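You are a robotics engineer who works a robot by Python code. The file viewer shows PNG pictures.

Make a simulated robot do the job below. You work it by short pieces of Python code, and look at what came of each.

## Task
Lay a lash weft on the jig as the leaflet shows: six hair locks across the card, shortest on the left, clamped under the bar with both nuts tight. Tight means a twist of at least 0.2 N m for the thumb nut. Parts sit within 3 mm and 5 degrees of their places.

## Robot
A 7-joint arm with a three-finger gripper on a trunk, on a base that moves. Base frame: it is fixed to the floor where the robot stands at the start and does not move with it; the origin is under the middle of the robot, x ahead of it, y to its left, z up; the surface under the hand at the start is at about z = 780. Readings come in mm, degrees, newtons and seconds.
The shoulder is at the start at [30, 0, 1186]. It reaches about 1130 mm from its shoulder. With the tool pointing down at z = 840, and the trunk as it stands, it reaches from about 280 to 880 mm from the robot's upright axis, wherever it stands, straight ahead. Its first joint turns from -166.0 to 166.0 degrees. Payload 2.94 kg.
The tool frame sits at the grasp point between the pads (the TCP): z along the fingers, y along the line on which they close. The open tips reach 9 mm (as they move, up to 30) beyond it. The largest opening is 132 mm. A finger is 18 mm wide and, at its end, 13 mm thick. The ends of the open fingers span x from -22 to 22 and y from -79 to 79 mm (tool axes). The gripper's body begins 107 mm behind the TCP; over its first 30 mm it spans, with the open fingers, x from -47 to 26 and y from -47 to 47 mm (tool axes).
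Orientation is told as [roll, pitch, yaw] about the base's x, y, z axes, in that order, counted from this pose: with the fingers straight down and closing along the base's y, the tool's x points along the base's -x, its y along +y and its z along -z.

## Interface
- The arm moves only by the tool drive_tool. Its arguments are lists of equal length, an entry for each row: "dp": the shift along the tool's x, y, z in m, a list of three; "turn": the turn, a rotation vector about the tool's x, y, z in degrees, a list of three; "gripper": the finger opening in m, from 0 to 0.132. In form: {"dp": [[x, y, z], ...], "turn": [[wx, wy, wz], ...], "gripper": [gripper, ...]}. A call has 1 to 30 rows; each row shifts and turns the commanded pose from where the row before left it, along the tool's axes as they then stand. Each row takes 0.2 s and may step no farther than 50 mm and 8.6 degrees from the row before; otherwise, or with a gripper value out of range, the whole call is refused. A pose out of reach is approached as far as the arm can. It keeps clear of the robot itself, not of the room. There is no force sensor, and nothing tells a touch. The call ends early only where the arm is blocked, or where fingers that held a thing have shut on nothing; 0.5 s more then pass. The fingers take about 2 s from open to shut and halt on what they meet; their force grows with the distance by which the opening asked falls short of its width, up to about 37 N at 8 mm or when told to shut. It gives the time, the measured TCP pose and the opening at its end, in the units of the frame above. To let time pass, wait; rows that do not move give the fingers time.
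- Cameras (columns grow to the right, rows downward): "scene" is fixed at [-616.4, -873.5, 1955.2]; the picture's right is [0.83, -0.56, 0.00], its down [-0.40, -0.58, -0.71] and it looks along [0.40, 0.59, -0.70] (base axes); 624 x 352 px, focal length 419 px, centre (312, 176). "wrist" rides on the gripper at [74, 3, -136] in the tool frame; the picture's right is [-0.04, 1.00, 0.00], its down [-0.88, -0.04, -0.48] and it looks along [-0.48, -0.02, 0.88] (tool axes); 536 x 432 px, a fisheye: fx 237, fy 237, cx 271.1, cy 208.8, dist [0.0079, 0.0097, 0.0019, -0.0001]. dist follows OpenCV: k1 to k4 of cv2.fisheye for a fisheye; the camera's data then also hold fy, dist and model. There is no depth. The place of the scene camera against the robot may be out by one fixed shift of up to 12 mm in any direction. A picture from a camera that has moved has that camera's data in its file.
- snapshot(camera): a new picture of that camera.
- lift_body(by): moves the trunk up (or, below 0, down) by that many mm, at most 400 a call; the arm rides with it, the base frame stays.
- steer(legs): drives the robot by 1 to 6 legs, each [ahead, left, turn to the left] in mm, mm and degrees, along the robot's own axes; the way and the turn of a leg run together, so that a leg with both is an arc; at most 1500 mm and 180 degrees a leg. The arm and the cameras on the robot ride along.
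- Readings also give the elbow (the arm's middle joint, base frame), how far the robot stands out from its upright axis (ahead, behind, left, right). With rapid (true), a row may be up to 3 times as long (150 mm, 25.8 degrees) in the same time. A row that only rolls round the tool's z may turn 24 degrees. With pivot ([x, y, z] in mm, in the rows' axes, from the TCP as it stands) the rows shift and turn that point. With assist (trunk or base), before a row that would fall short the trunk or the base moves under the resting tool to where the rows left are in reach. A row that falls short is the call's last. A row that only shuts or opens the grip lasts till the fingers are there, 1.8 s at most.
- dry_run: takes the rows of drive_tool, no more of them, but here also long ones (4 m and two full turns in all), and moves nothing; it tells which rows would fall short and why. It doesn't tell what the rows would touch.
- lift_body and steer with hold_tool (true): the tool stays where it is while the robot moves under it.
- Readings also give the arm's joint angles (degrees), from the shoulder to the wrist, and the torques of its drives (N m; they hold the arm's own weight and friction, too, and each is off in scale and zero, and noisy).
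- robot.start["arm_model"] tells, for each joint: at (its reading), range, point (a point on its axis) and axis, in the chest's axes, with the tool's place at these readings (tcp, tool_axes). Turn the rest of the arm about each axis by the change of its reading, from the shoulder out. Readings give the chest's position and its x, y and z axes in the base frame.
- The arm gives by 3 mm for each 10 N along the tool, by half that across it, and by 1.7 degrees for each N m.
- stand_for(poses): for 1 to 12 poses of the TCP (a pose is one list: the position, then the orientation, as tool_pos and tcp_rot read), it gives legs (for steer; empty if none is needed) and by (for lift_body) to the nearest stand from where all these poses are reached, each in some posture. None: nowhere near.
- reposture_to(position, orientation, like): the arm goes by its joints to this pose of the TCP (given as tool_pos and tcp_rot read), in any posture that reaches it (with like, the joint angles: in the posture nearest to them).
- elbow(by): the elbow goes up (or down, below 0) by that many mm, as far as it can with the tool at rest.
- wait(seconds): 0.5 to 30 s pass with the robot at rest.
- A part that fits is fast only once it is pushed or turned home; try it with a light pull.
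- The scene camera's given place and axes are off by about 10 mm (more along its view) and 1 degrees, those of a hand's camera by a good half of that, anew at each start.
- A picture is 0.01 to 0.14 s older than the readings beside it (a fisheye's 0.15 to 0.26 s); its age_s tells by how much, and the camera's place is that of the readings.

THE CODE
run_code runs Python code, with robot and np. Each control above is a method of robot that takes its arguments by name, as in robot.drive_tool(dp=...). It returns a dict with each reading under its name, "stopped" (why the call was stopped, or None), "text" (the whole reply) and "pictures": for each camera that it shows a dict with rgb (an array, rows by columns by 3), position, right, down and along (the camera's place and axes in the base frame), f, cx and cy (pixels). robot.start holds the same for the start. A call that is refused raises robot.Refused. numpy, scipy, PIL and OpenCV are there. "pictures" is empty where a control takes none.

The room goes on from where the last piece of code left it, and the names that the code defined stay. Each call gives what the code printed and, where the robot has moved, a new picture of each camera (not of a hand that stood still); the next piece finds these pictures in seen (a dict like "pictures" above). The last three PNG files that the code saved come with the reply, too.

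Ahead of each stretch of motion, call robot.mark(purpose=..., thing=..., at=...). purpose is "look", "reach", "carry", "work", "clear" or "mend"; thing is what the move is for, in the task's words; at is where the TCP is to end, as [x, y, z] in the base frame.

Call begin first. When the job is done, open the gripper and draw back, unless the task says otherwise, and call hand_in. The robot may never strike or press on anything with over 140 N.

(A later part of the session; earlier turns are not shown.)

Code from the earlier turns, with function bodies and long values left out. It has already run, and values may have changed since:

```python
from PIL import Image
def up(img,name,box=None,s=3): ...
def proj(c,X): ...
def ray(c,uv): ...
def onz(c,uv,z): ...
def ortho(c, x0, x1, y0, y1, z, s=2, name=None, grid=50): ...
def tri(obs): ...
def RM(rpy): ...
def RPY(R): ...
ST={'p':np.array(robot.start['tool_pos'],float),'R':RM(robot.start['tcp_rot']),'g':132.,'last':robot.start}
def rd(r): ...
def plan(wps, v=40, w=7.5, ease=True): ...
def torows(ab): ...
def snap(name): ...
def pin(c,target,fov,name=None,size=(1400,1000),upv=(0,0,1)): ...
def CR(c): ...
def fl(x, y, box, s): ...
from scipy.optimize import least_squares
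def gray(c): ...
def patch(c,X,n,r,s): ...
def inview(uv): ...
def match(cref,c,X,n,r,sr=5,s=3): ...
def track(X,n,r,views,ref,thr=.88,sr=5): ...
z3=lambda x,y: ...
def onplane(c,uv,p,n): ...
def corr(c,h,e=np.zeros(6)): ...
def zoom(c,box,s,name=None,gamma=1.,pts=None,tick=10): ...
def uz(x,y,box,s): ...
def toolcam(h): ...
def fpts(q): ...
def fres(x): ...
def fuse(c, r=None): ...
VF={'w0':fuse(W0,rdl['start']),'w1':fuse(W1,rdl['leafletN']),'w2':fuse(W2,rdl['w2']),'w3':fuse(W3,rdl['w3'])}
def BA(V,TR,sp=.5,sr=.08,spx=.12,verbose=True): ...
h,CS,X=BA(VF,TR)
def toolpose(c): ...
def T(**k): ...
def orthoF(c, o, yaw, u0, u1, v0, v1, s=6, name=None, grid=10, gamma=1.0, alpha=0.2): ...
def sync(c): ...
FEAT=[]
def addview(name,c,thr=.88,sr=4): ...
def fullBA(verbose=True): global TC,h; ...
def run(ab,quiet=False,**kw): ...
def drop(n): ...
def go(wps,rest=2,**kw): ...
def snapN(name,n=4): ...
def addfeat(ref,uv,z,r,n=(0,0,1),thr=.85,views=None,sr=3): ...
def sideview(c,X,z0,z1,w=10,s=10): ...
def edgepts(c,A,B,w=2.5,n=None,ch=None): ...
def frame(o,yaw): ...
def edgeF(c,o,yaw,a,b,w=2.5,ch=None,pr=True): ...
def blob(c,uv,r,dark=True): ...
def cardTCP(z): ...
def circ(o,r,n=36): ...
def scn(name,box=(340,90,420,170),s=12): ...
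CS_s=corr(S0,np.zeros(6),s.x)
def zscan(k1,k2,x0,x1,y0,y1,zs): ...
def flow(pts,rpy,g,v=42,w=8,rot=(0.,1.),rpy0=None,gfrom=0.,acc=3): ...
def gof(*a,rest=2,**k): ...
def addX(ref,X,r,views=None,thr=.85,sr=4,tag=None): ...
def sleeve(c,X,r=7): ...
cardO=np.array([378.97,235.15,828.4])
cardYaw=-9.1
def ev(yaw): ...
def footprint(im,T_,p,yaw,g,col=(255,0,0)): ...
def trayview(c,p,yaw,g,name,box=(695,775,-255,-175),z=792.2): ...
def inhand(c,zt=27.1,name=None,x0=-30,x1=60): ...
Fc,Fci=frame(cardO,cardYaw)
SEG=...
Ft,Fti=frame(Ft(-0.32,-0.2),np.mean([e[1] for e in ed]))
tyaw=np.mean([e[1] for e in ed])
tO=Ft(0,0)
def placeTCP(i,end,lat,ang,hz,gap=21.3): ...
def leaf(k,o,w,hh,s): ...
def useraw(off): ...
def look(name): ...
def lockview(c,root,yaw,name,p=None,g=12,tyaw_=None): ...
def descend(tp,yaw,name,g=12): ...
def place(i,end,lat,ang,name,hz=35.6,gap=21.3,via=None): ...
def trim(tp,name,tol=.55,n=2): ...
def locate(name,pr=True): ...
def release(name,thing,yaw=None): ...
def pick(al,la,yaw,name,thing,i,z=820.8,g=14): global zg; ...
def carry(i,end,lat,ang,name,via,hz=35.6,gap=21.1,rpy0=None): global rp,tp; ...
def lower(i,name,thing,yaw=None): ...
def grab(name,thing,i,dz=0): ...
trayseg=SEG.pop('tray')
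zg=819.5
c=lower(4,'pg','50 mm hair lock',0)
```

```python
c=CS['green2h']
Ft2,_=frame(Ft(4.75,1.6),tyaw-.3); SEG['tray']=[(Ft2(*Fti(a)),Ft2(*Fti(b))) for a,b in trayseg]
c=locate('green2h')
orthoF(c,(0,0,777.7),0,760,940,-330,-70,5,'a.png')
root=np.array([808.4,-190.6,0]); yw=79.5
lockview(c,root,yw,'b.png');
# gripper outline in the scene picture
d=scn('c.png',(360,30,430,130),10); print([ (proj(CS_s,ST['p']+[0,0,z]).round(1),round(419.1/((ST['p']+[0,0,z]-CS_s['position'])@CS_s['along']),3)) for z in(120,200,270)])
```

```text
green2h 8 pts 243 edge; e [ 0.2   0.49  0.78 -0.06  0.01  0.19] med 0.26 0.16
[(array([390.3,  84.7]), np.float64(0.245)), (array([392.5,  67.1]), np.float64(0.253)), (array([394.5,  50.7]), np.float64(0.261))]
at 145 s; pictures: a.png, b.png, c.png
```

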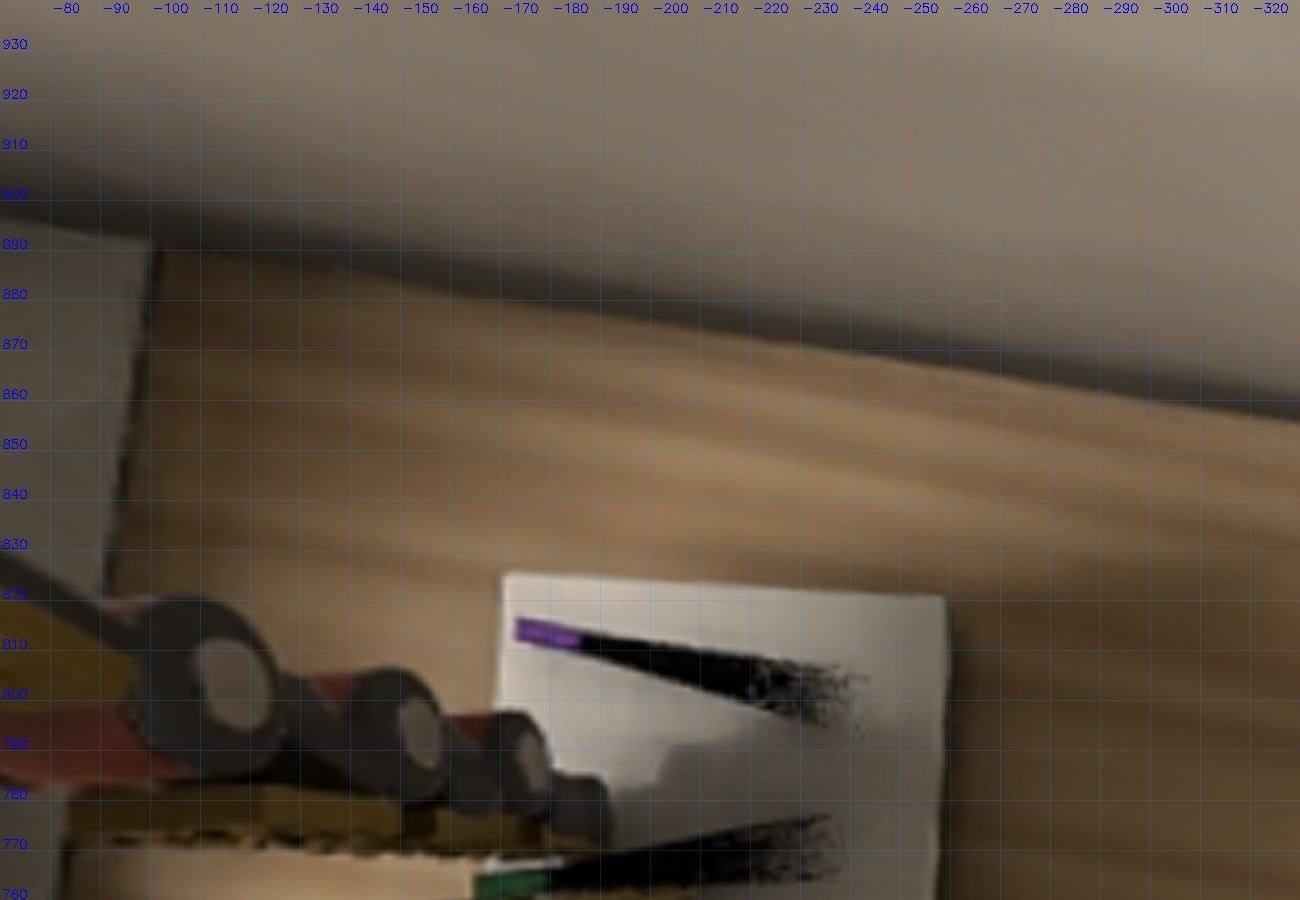

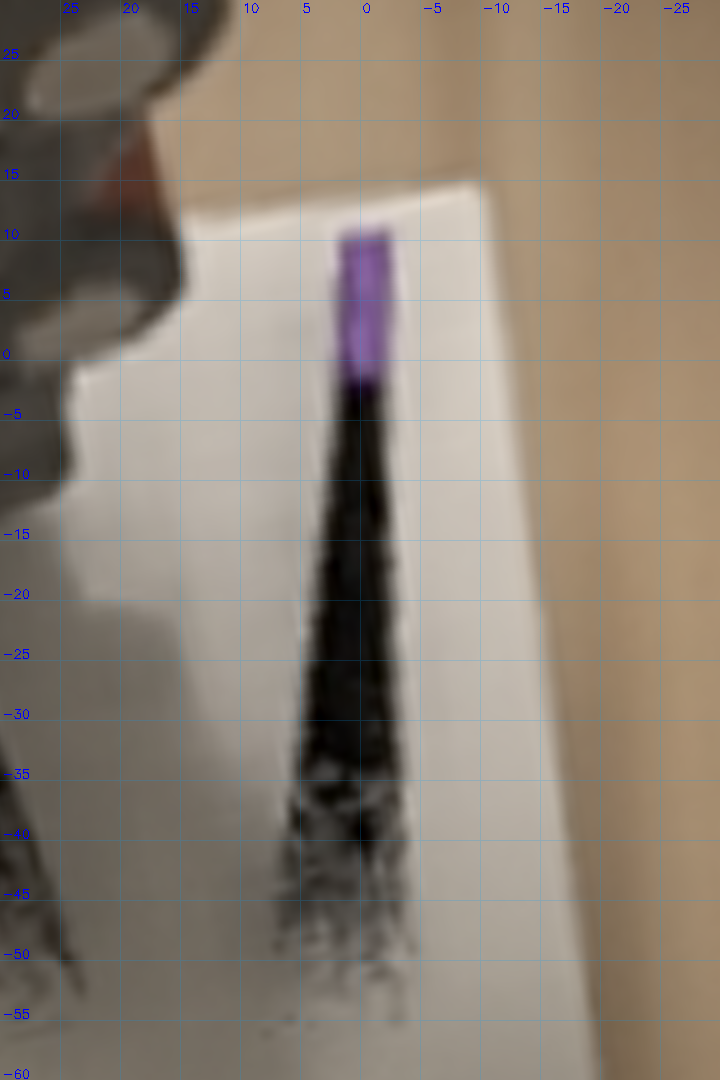

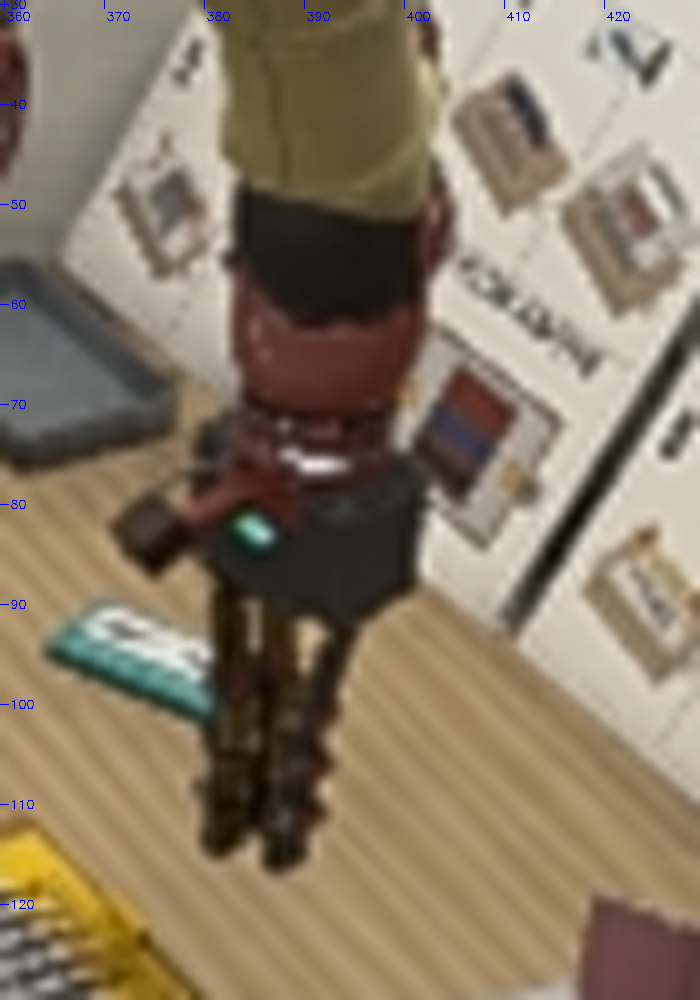

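```python
useraw((-1.5,-2,3.6))
root=root-1.6*ev(79.5); yw=77.3; t=root-2*ev(yw)
ab=flow([(580,130,930),(630,-80,920),(780,-200,885),(t[0]-1,t[1],862),(t[0],t[1],834)],(0,0,76.5),14,rot=(0,.85))
print(len(ab),robot.dry_run(**torows(ab))['text'])
robot.mark(purpose='reach',thing='55 mm hair lock',at=[t[0],t[1],820.3])
run(ab+[ab[-1]]*4)
c=look('l15'); lockview(c,root,yw,'a.png',ST['p'],15,76.5);
```

```text
17 every row is in reach
t 149.7 cmd [ 807.7 -194.1  834. ] [ 0.   0.  76.5] raw [ 809.2 -192.1  830.4] [ 0.   0.  76.5] | meas [809.1, -194.3, 834.1] [-0.3, -0.1, 76.5] open 14.9 
  q [14.1, 62.0, 17.1, 43.7, 0.2, 56.7, -90.6] tau [-0.44, -39.97, -28.81, -13.32, -0.09, 0.22, 0.02] chest [9.3, -0.9, 1188.6]
l15 1 pts 249 edge; e [ 0.48  0.59 -0.29 -0.02  0.07  0.1 ] med 0.24 0.1
  est [ 809.41 -193.8   833.3 ] [-0.2  -0.04 76.53] est-cmd [ 1.74  0.32 -0.7 ] est-raw [ 0.24 -1.68  2.9 ]
at 150 s; pictures: scene, wrist, a.png
```

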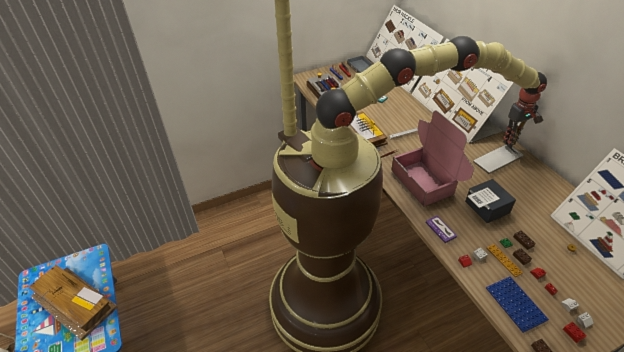

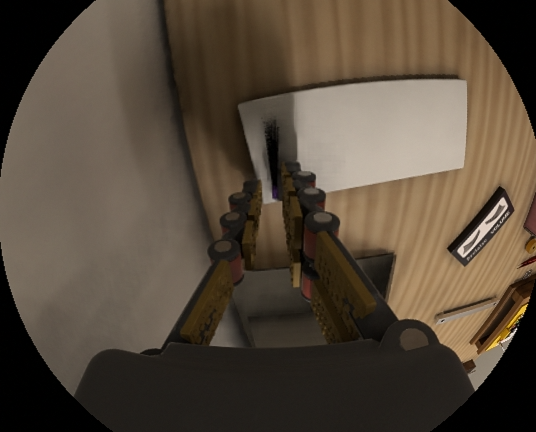

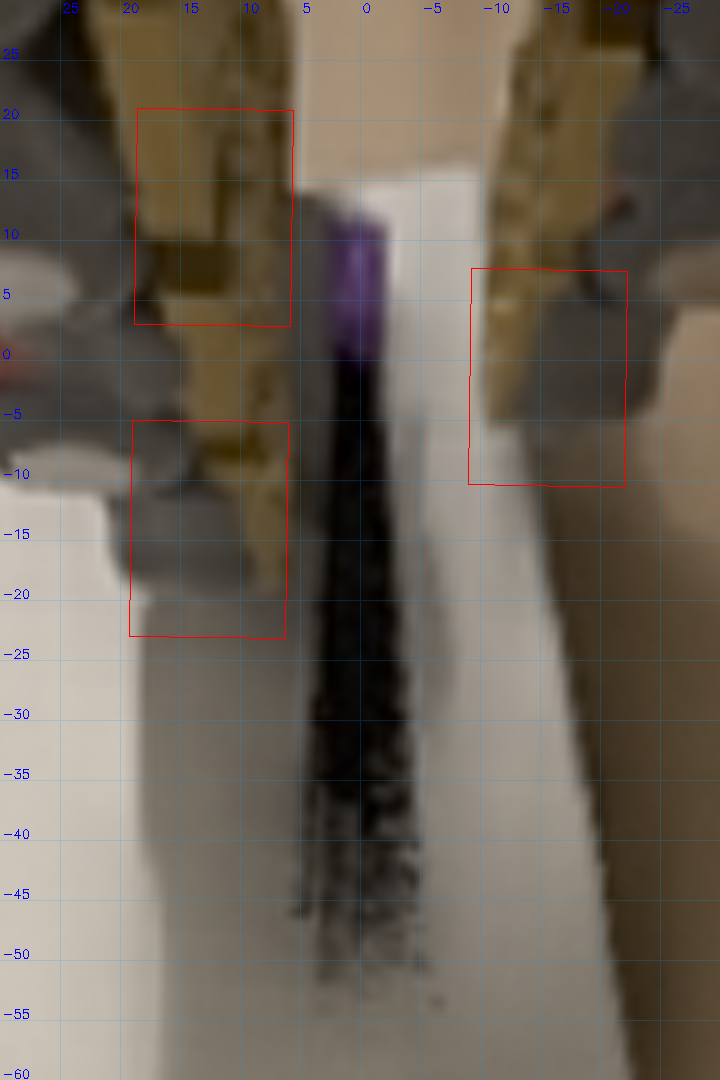

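```python
pick(-2.5,0,76.5,'purple','55 mm hair lock',5,z=820.1,g=14)
```

```text
t 151.2 cmd [ 807.6 -194.6  820.1] [ 0.   0.  76.5] raw [ 807.3 -192.9  817.2] [ 0.   0.  76.5] | meas [806.3, -194.1, 820.8] [-0.3, -0.1, 76.5] open 14.9 
  q [14.2, 62.6, 17.5, 43.6, 0.2, 55.7, -90.7] tau [-0.47, -40.68, -27.96, -12.84, -0.02, 0.16, 0.02] chest [9.4, -1.1, 1188.6]
purpled 8 pts 258 edge; e [-0.29 -0.07 -0.5  -0.04  0.13  0.04] med 0.43 0.11
  est [ 806.09 -194.27  820.43] [-0.13 -0.04 76.53] est-cmd [-1.47  0.34  0.33] est-raw [-1.23 -1.34  3.23]
err [0.0055548  1.5110075  0.33182702]
t 152.8 cmd [ 806.1 -194.3  820.4] [ 0.   0.  76.5] raw [ 807.3 -192.9  817.2] [ 0.   0.  76.5] | meas [806.2, -194.1, 823.5] [0.0, -0.1, 76.4] open 0.2 
  q [14.2, 62.7, 17.3, 43.5, 0.2, 56.1, -90.7] tau [-0.54, -37.38, -26.6, -12.63, -0.06, -0.18, 0.03] chest [8.5, -0.1, 1189.5]
purpleg 8 pts 263 edge; e [-0.34  0.61 -1.11 -0.01  0.05  0.16] med 0.41 0.1
  est [ 805.6  -193.73  822.26] [ 0.09 -0.07 76.51] est-cmd [-0.48  0.55  1.83] est-raw [-1.71 -0.79  5.06]
missed
at 153 s; pictures: scene, wrist, a.png
```

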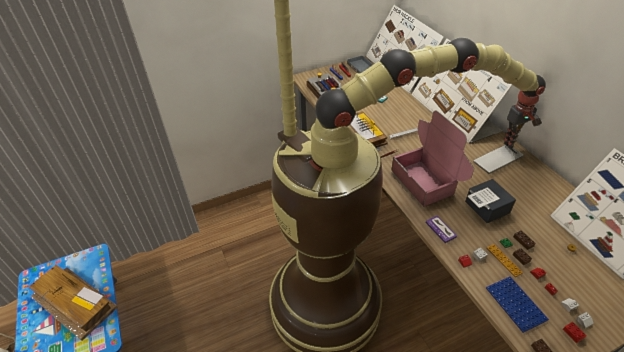

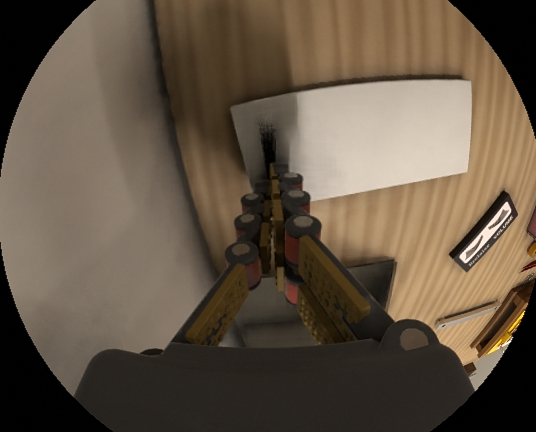

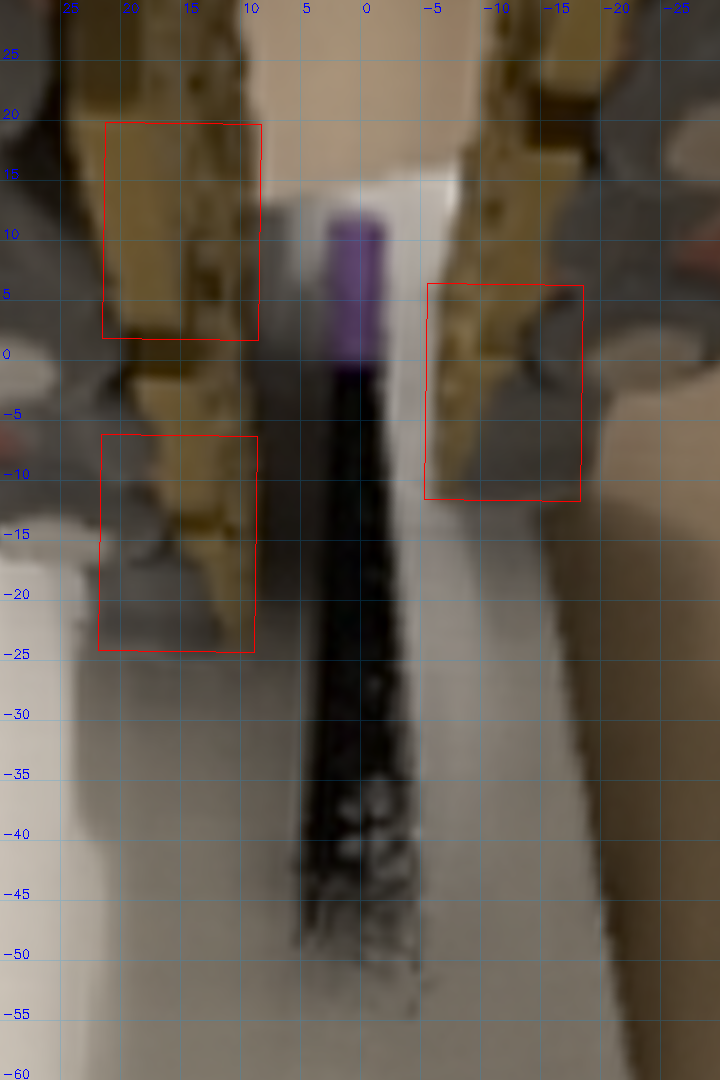

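```python
useraw((-1.2,-1.3,3.2))
robot.mark(purpose='mend',thing='55 mm hair lock',at=[806.5,-194.3,819])
p=ST['p'].copy()
go([(p+[0,0,6],None,0,3),(p+[0,0,7],None,13,3)],rest=4)
c=look('l16'); lockview(c,root,yw,'a.png',ST['p'],13,76.5);
```

```text
t 154.3 cmd [ 806.1 -194.2  827.4] [ 0.   0.  76.5] raw [ 807.3 -192.9  824.2] [ 0.   0.  76.5] | meas [806.3, -196.1, 828.2] [0.0, -0.2, 76.4] open 12.8 
  q [14.3, 62.2, 17.2, 43.7, 0.3, 56.5, -90.8] tau [-0.53, -40.13, -28.33, -13.37, -0.06, 0.23, 0.05] chest [8.4, -0.2, 1188.4]
l16 8 pts 251 edge; e [-0.7   0.62 -0.31 -0.02  0.08  0.05] med 0.37 0.1
  est [ 806.13 -194.99  827.75] [ 0.11 -0.15 76.5 ] est-cmd [ 0.01 -0.75  0.35] est-raw [-1.19 -2.05  3.55]
at 154 s; pictures: scene, wrist, a.png
```

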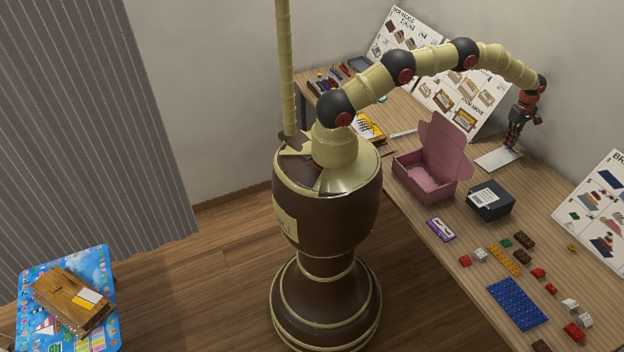

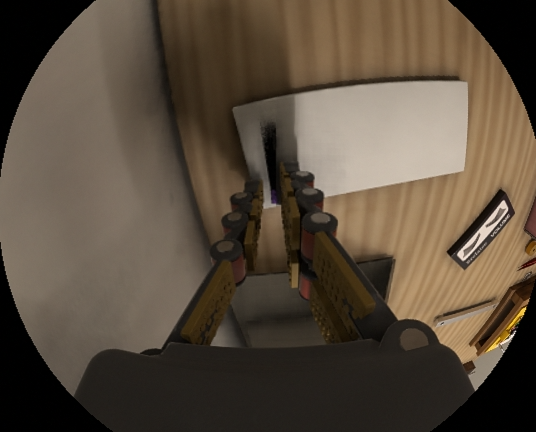

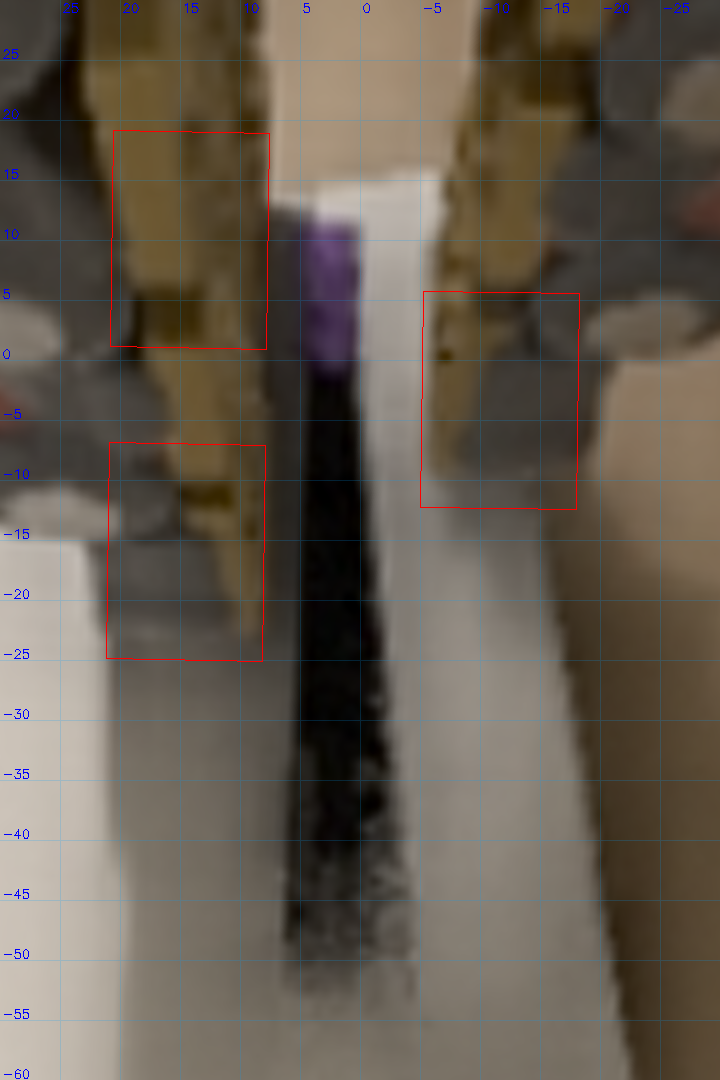

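```python
F_,Fi_=frame(root,yw); t=F_(-1.8,1.9,819.0)
c=descend(t,76.5,'purple2d',13); lockview(c,root,yw,'a.png',ST['p'],13,76.5); e=Fi_(ST['p'])-Fi_(t); print(e)
if e[2]<1.8 and abs(e[1])<2:
    SEG.pop('tray'); zg=grab('purple2','55 mm hair lock',5,-.4)
```

```text
t 155.6 cmd [ 805.9 -193.5  819. ] [ 0.   0.  76.5] raw [ 807.  -191.5  815.4] [ 0.   0.  76.5] | meas [806.2, -194.9, 820.4] [0.0, -0.1, 76.4] open 12.8 
  q [14.2, 62.8, 17.4, 43.5, 0.2, 55.9, -90.7] tau [-1.28, -38.3, -26.97, -12.45, -0.04, 0.33, 0.04] chest [8.1, -0.1, 1188.5]
purple2d 8 pts 259 edge; e [-0.03  0.84 -0.41  0.    0.1   0.17] med 0.49 0.11
  est [ 805.57 -193.77  819.93] [ 0.08 -0.01 76.53] est-cmd [-0.29 -0.26  0.93] est-raw [-1.47 -2.32  4.49]
[-0.31969281  0.22152358  0.93360691]
t 157.1 cmd [ 805.6 -193.8  819.5] [ 0.   0.  76.5] raw [ 807.  -191.5  815. ] [ 0.   0.  76.5] | meas [807.3, -195.1, 819.7] [-0.3, 0.1, 76.5] open 6.6 
  q [14.1, 62.6, 17.6, 43.7, 0.0, 55.5, -90.5] tau [-0.93, -38.79, -26.58, -11.55, 0.09, 0.4, 0.0] chest [8.2, -0.2, 1188.5]
purple2g 7 pts 0 edge; e [ 0.16  0.91  0.06  0.01 -0.   -0.  ] med 0.1 None
  est [ 806.9  -193.78  819.74] [-0.24  0.1  76.45] est-cmd [ 1.33 -0.01  0.21] est-raw [-0.15 -2.32  4.69]
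t 158.5 cmd [ 803.6 -192.8  843.5] [ 0.   0.  76.5] raw [ 803.7 -190.5  838.8] [ 0.   0.  76.5] | meas [803.3, -194.0, 842.2] [-0.2, 0.1, 76.5] open 6.6 
  q [14.1, 59.7, 18.0, 45.7, 0.0, 56.1, -90.4] tau [-0.95, -39.36, -28.44, -13.41, -0.14, 0.31, 0.03] chest [8.2, -0.1, 1188.5]
purple2h 9 pts 0 edge; e [ 0.37  0.37 -0.3  -0.01 -0.01  0.01] med 0.08 None
  est [ 803.2  -192.97  841.98] [-0.25  0.11 76.48] est-cmd [-0.37 -0.2  -1.55] est-raw [-0.52 -2.52  3.14]
zg 819.740728436509
at 159 s; pictures: scene, wrist, a.png, b.png
```

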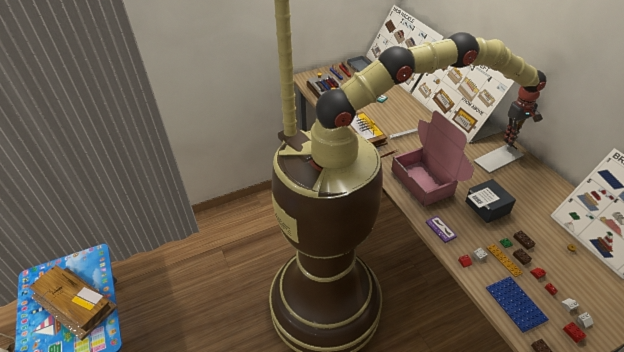

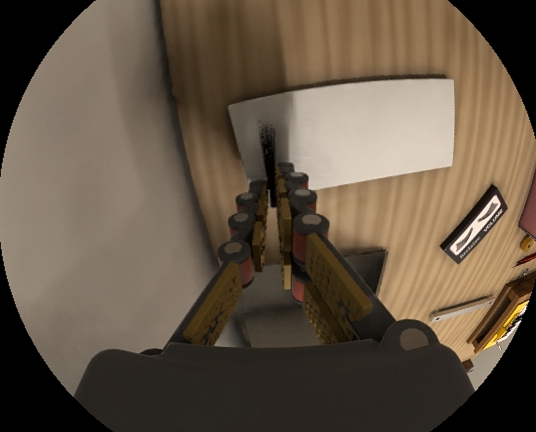

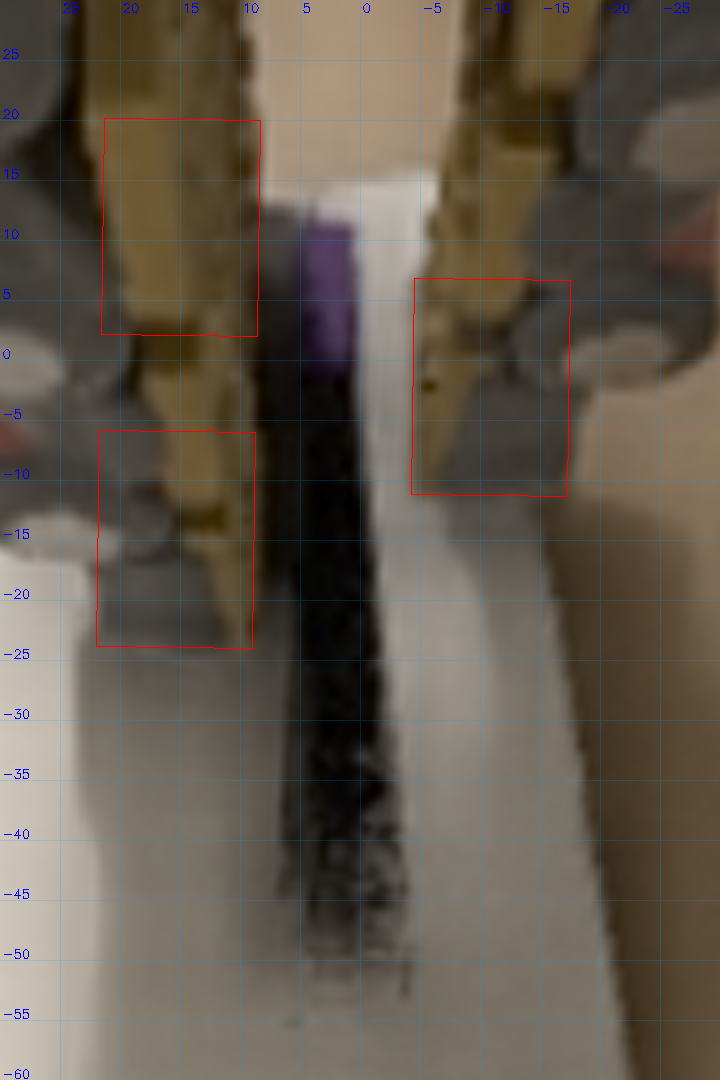

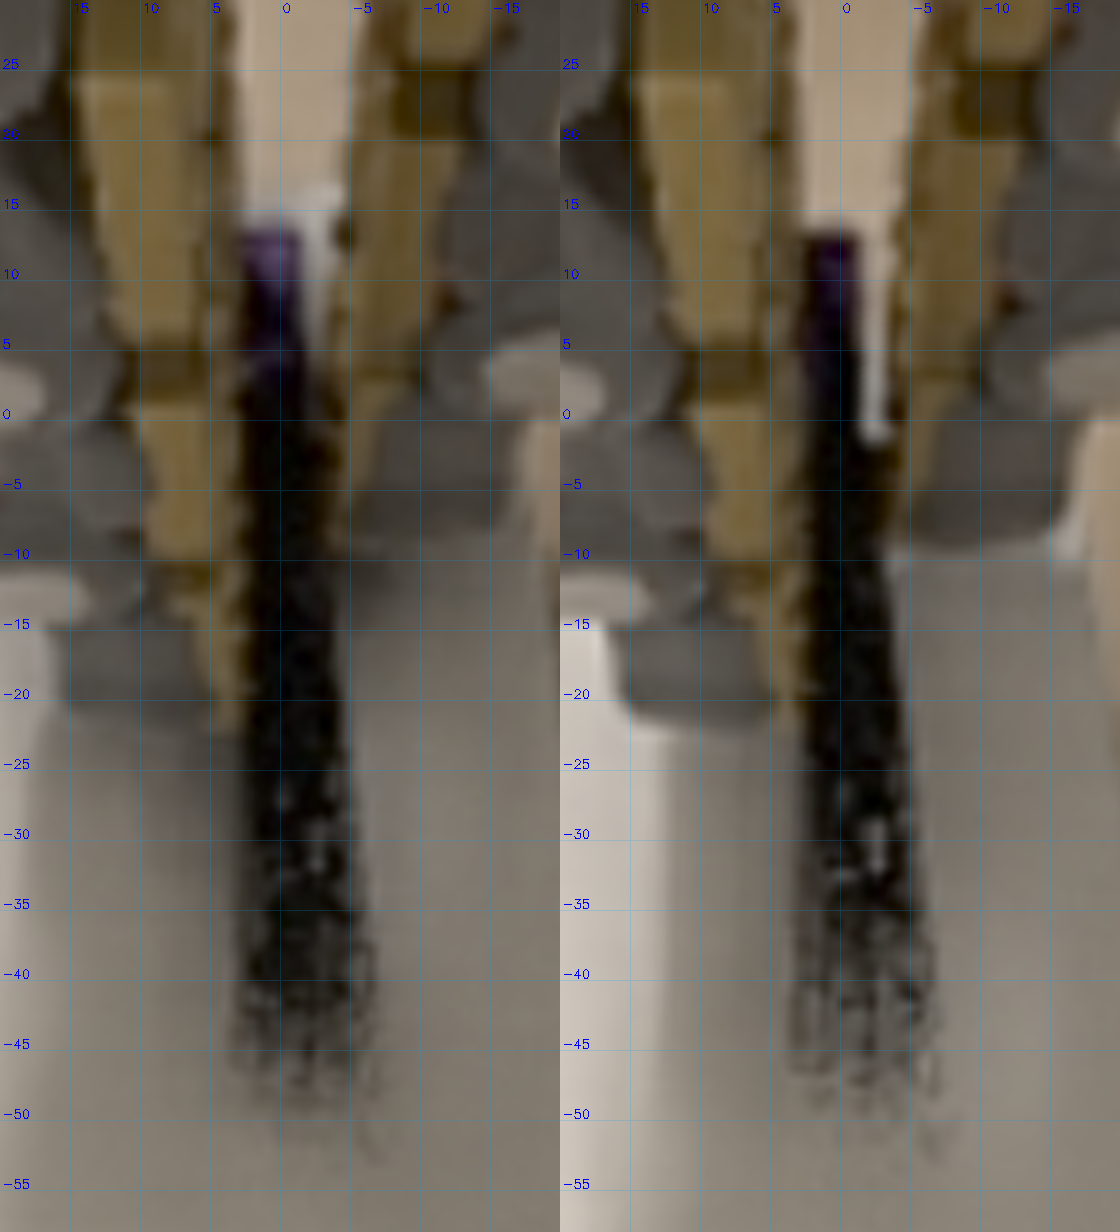

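```python
carry(5,12.3,.55,2.35,'pu',[(785,-197,890)],hz=34.7,gap=20.9)
```

```text
t 163.6 cmd [380.4 189.9 876.1] [  0.    0.  -11.5] raw [380.4 192.1 874.4] [  0.    0.  -11.4] | meas [381.4, 190.1, 875.2] [-0.1, -0.4, -11.5] open 6.6 
  q [-28.5, 4.3, 46.7, 109.4, -1.0, 19.1, 40.9] tau [-0.54, -18.46, -20.05, -6.72, -0.14, 0.1, 0.05] chest [3.4, 3.0, 1189.4]
pua 15 pts 209 edge; e [ 1.13  1.04  1.33  0.05 -0.09  0.01] med 0.27 0.12
  est [382.99 190.92 876.41] [ -0.11  -0.42 -11.48] est-cmd [2.59 1.06 0.31] est-raw [ 2.59 -1.14  2.01]
[ 2.38602464  1.45448526 13.31293431]
at 164 s; pictures: scene, wrist, b.png
```

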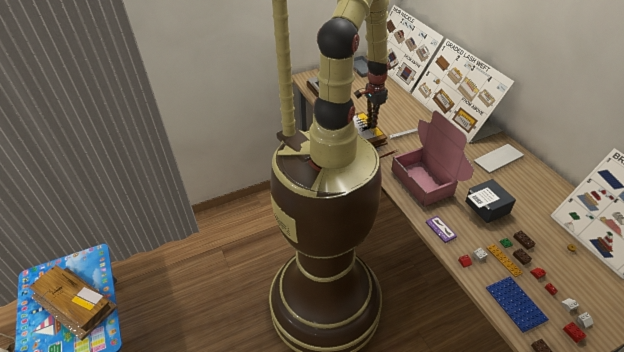

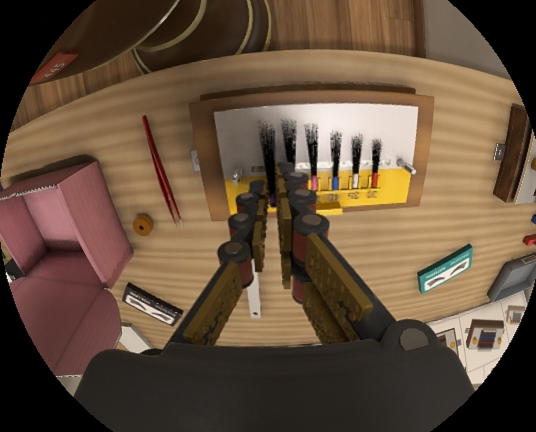

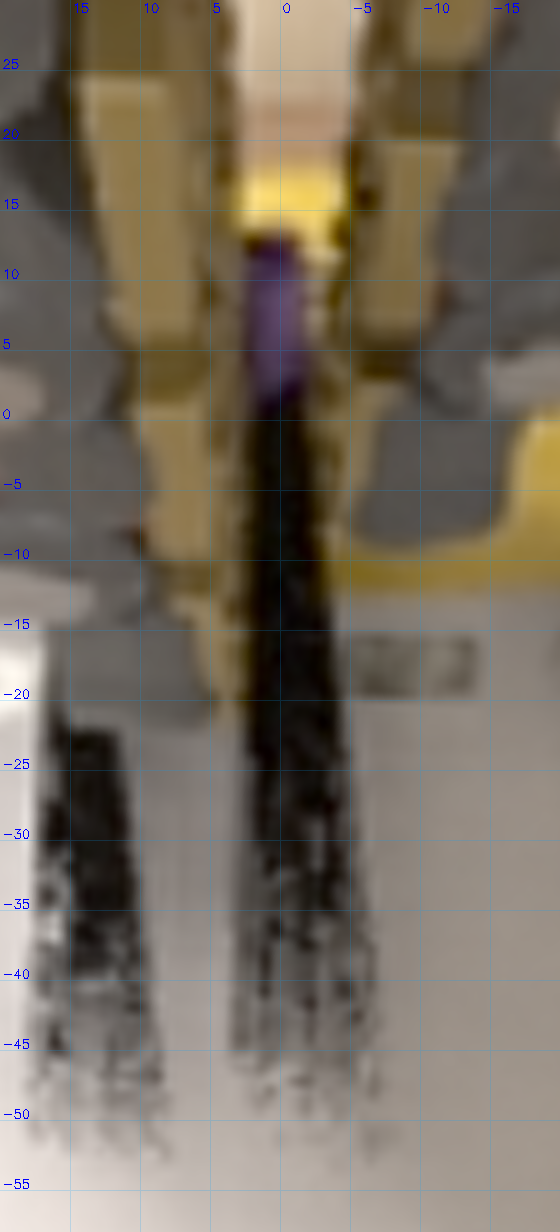

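```python
useraw((2,-1.7,2))
def release(name,thing,yaw=None):
    p=ST['p'].copy(); e=Fc(-62.5,-29.5,42); robot.mark(purpose='clear',thing=thing,at=e.round(1).tolist())
    ab=plan([(p,None,12),(p+[0,0,3],None,12,3)]); sv=dict(ST); ST.update(p=ab[-1][0],g=12)
    ab+=flow([p+[0,0,18],Fc(-50,-34,54),e],(0,0,cardYaw),30,v=18,rot=(.25,1),gfrom=.55); ST.update(sv)
    run(ab+[ab[-1]]*2)
    c=look(name); print(Fci(ST['p'])); orthoF(c,cardO+[0,0,3],cardYaw,-62,35,-65,65,11,'a.png',gamma=1,grid=5); return c
c=lower(5,'pu','55 mm hair lock',0)
```

```text
t 165.4 cmd [380.4 189.9 865.1] [  0.    0.  -11.5] raw [378.4 191.6 863.1] [  0.    0.  -11.4] | meas [378.7, 189.8, 865.4] [-0.2, -0.4, -11.5] open 6.6 
  q [-28.7, 5.3, 47.5, 109.1, -1.1, 17.7, 41.2] tau [-0.61, -18.32, -19.84, -6.25, -0.07, 0.18, 0.04] chest [3.4, 3.1, 1189.4]
pub 13 pts 213 edge; e [ 0.61 -0.15  0.66  0.03 -0.06  0.03] med 0.42 0.15
  est [380.19 189.88 865.57] [ -0.11  -0.47 -11.47] est-cmd [-0.22  0.02  0.47] est-raw [ 1.78 -1.68  2.47]
[-0.22052313 -0.02009669  2.46977149]
t 166.5 cmd [380.4 189.9 863.1] [  0.    0.  -11.4] raw [378.6 191.6 860.6] [  0.    0.  -11.4] | meas [378.4, 189.4, 863.1] [-0.2, -0.4, -11.5] open 6.6 
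  q [-28.7, 5.4, 47.7, 109.0, -1.1, 17.4, 41.2] tau [0.11, -18.96, -20.11, -6.03, 0.03, 0.2, 0.0] chest [3.4, 3.1, 1189.4]
puc0 12 pts 216 edge; e [ 0.83  0.32 -0.03  0.05 -0.08 -0.01] med 0.48 0.15
  est [379.69 189.77 862.43] [ -0.14  -0.48 -11.49] est-cmd [-0.66 -0.1  -0.67] est-raw [ 1.12 -1.79  1.8 ]
[-0.6946914  -0.2088287  -0.67448136]
t 169.6 cmd [312.6 215.9 870.4] [ 0.   0.  -9.1] raw [311.5 217.7 868.6] [ 0.   0.  -9.1] | meas [312.3, 216.1, 870.1] [-0.2, -0.3, -9.1] open 30.4 
  q [-37.7, 0.6, 48.8, 115.0, -1.0, 15.2, 47.8] tau [-0.29, -15.81, -18.98, -5.93, 0.08, 0.17, -0.03] chest [3.2, 2.7, 1189.2]
pur 7 pts 64 edge; e [ 0.39 -0.97  1.64  0.13  0.01 -0.14] med 0.17 0.16
  est [313.   215.2  872.11] [ 0.02 -0.28 -9.26] est-cmd [ 0.4  -0.7   1.71] est-raw [ 1.52 -2.49  3.51]
[-61.98949746 -30.13013534  43.7123919 ]
at 170 s; pictures: scene, wrist, a.png
```

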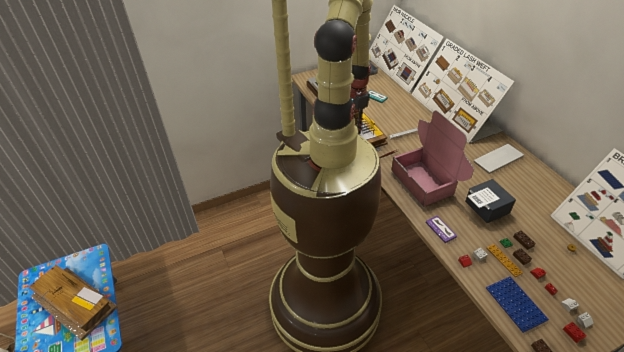

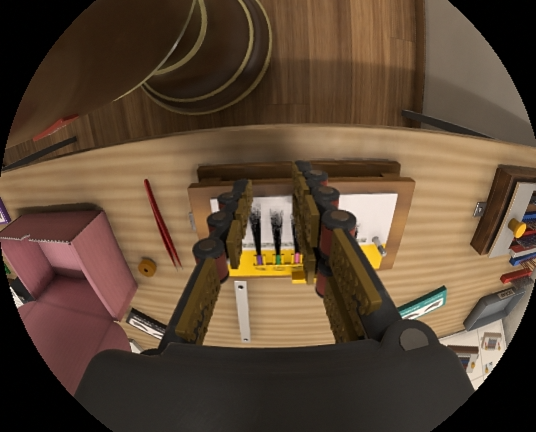

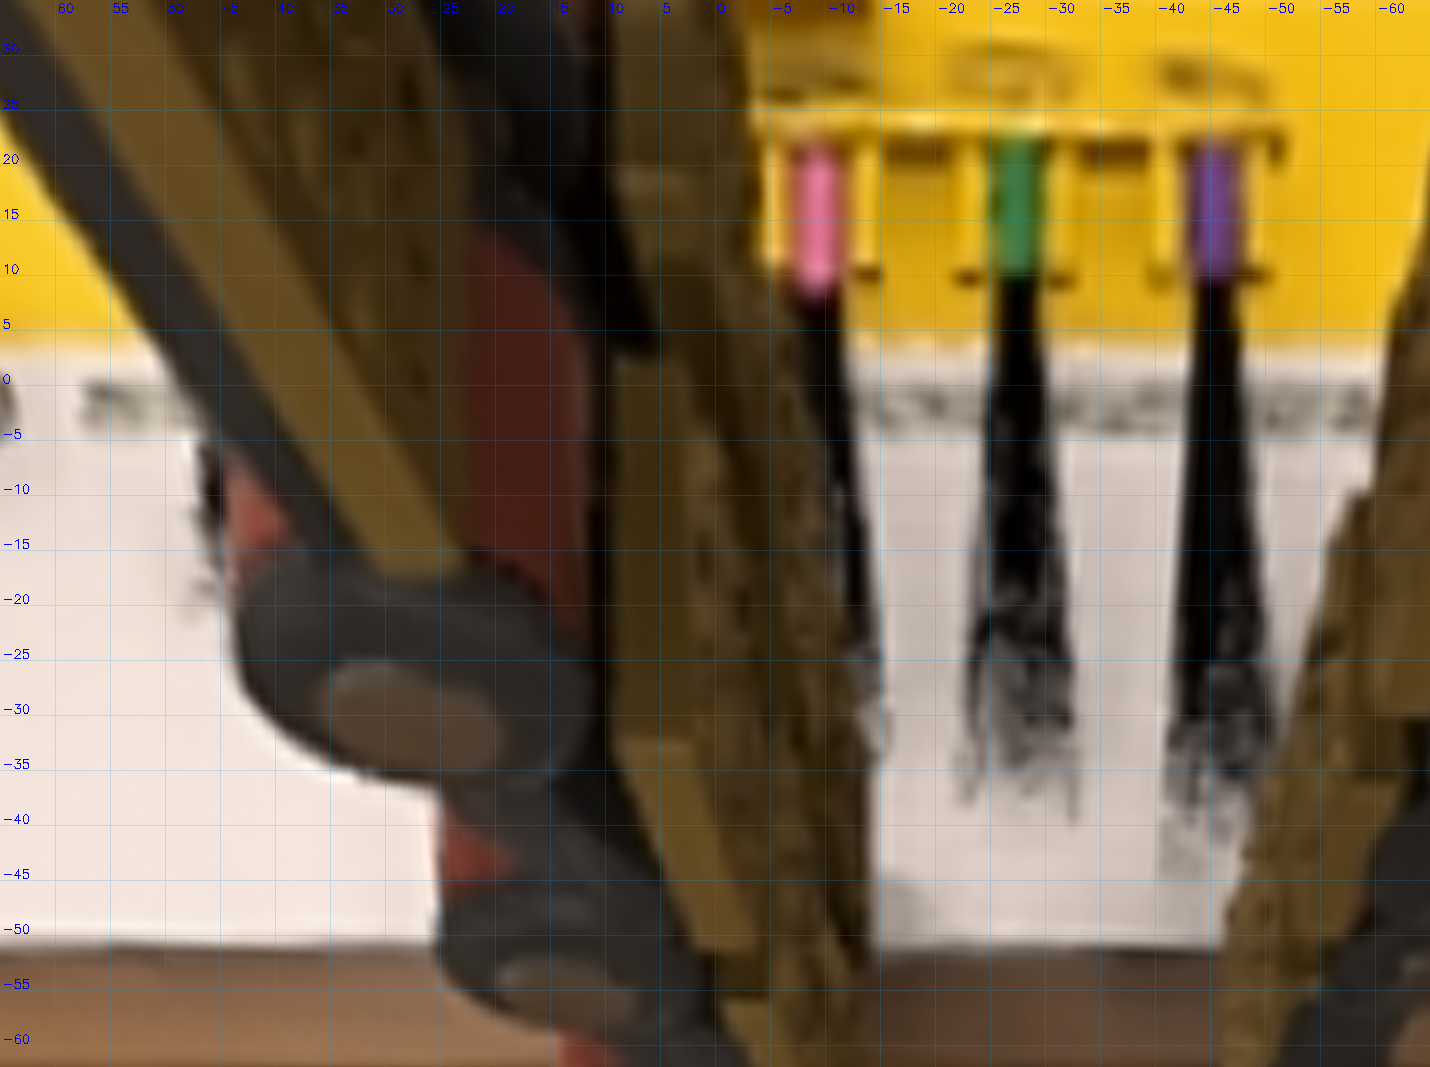

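```python
import inspect
def fmask(uv,g):
    d=np.abs(uv[:,0]-271); return (uv[:,1]>np.where(uv[:,0]<271,176,157))&(d<24+g*.7+(uv[:,1]-156)*.55)&(d>g*.62-3)
def locate(name,pr=True):
    fs=[f for f in FEAT if name in f['obs']]
    Xs=np.array([f['X'] for f in fs]).reshape(-1,3); U=np.array([f['obs'][name] for f in fs]).reshape(-1,2)
    g=VF[name]['rd']['opening']; x=np.zeros(6)
    for w_,sg_ in((4,1.5),(2.5,.5),(1.5,.25)):
        c0=corr(VF[name],h,x); E=[]
        for sg in SEG.values():
            for A,B in sg:
                if np.linalg.norm((A+B)/2-c0['position'])>330 or not inview(proj(c0,np.array([(A+B)/2]))): continue
                uv=edgepts(c0,A,B,w_)[::2]
                ok=~fmask(uv,g)&(uv[:,1]<335)&(uv[:,1]>3)
                if ok.sum()>2: E.append((A,B,uv[ok]))
        def eres(cc):
            o=[np.zeros(0)]
            for A,B,uv in E:
                n=np.cross(A-cc['position'],B-cc['position']); o.append(237*ray(cc,uv)@n/np.linalg.norm(n))
            return np.concatenate(o)
        sp_=.8 if len(E)>2 else .3
        def res(e):
            cc=corr(VF[name],h,e)
            r=np.r_[(proj(cc,Xs)-U).ravel()/max(sp_,sg_),eres(cc)/sg_]; r=np.sign(r)*np.sqrt(2.25*np.log1p(r*r/2.25)); r[2*len(Xs):]*=.7
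            return np.r_[r,e[:3]/[1.2,1.2,.7],e[3:]/.08]
        x=least_squares(res,x).x
    CS[name]=corr(VF[name],h,x); er=eres(CS[name])
    if pr: print(name,len(fs),'pts',len(er),'edge; e',x.round(2),'med',np.median(np.abs(proj(CS[name],Xs)-U)).round(2) if len(fs) else None,np.median(np.abs(er)).round(2) if len(er) else None)
    return CS[name]
c=locate('pur'); print(Fci(toolpose(c)[0]))
useraw((1.6,-2.1,2.3))
robot.mark(purpose='work',thing='45 mm hair lock',at=Fc(-57.5,-29.5,31.5).round(1).tolist())
go([(Fc(-62.5,-29.5,34),(0,0,cardYaw),30,3),(Fc(-62,-29.5,31.8),None,30,1.2)])
def cardview(c,name='a.png',u=(-30,32)): return orthoF(c,cardO+[0,0,4.3],cardYaw,*u,-58,58,12,name,gamma=1,grid=5)
c=look('q0'); print(Fci(ST['p'])); cardview(c);
```

```text
pur 7 pts 98 edge; e [ 0.61 -0.55  1.12  0.03 -0.05 -0.07] med 0.52 0.15
[-61.67008122 -29.7881233   43.28853712]
t 171.1 cmd [313.1 215.8 860.2] [ 0.   0.  -9.1] raw [311.5 217.9 857.9] [ 0.   0.  -9.1] | meas [311.2, 216.2, 859.4] [-0.2, -0.3, -9.1] open 30.4 
  q [-37.7, 1.8, 49.7, 114.3, -1.1, 13.9, 47.9] tau [-0.2, -16.56, -18.71, -5.2, 0.04, 0.12, -0.02] chest [3.3, 2.9, 1189.2]
q0 6 pts 100 edge; e [ 2.36 -0.02  0.84  0.07 -0.03 -0.12] med 0.63 0.12
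  est [313.58 216.34 860.36] [-0.06 -0.32 -9.25] est-cmd [0.49 0.52 0.16] est-raw [ 2.09 -1.58  2.46]
[-61.59718188 -28.91330914  31.96481242]
at 171 s; pictures: scene, wrist, a.png
```

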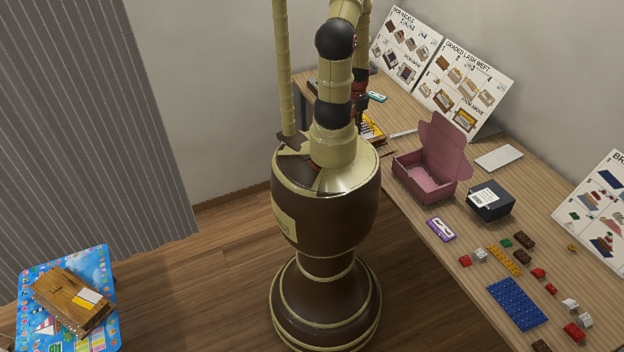

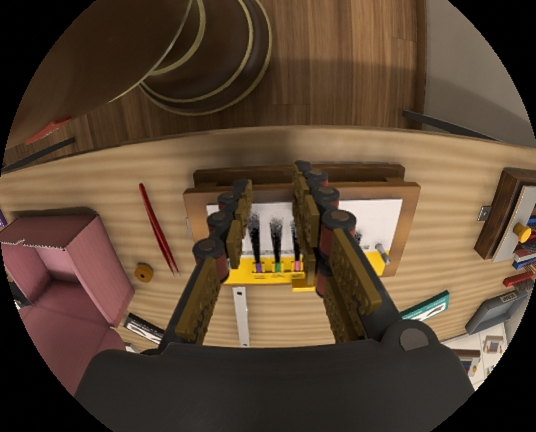

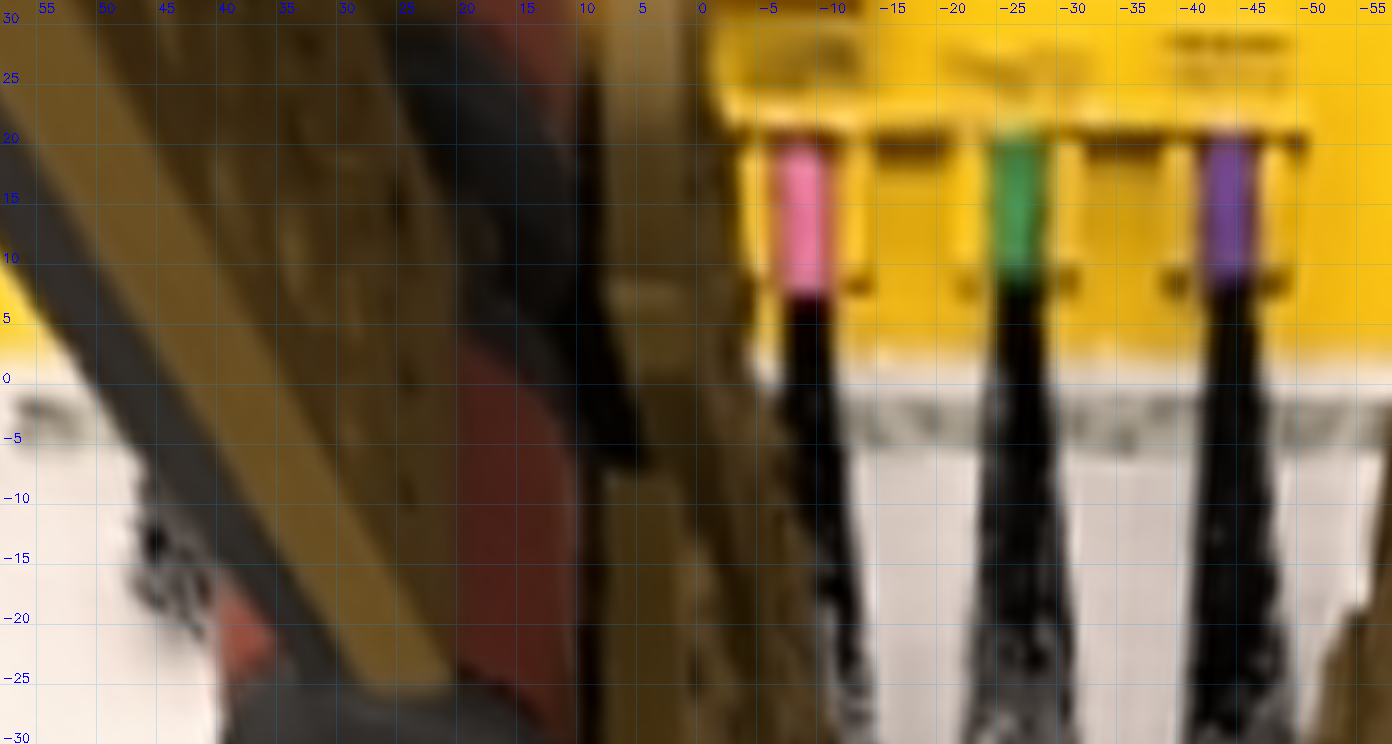

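```python
go([(Fc(-61.3,-29.3,31.1),None,30,1),(Fc(-58,-29.3,31.1),None,30,1)])
c=look('q1'); print(Fci(ST['p'])); cardview(c);
```

```text
t 172.6 cmd [317.1 215.4 859.5] [ 0.   0.  -9.1] raw [315. 217. 857.] [ 0.   0.  -9.1] | meas [315.4, 214.5, 859.0] [-0.2, -0.3, -9.1] open 30.4 
  q [-37.2, 2.1, 49.6, 113.9, -1.1, 14.0, 47.4] tau [-0.89, -16.51, -18.9, -5.26, -0.13, 0.13, 0.07] chest [3.3, 2.8, 1189.2]
q1 6 pts 102 edge; e [ 2.   -0.12  1.06  0.07 -0.03 -0.1 ] med 0.42 0.12
  est [316.81 214.86 860.07] [-0.08 -0.35 -9.22] est-cmd [-0.25 -0.54  0.57] est-raw [ 1.84 -2.12  3.03]
[-58.16597403 -29.86964376  31.66840354]
at 173 s; pictures: scene, wrist, a.png
```

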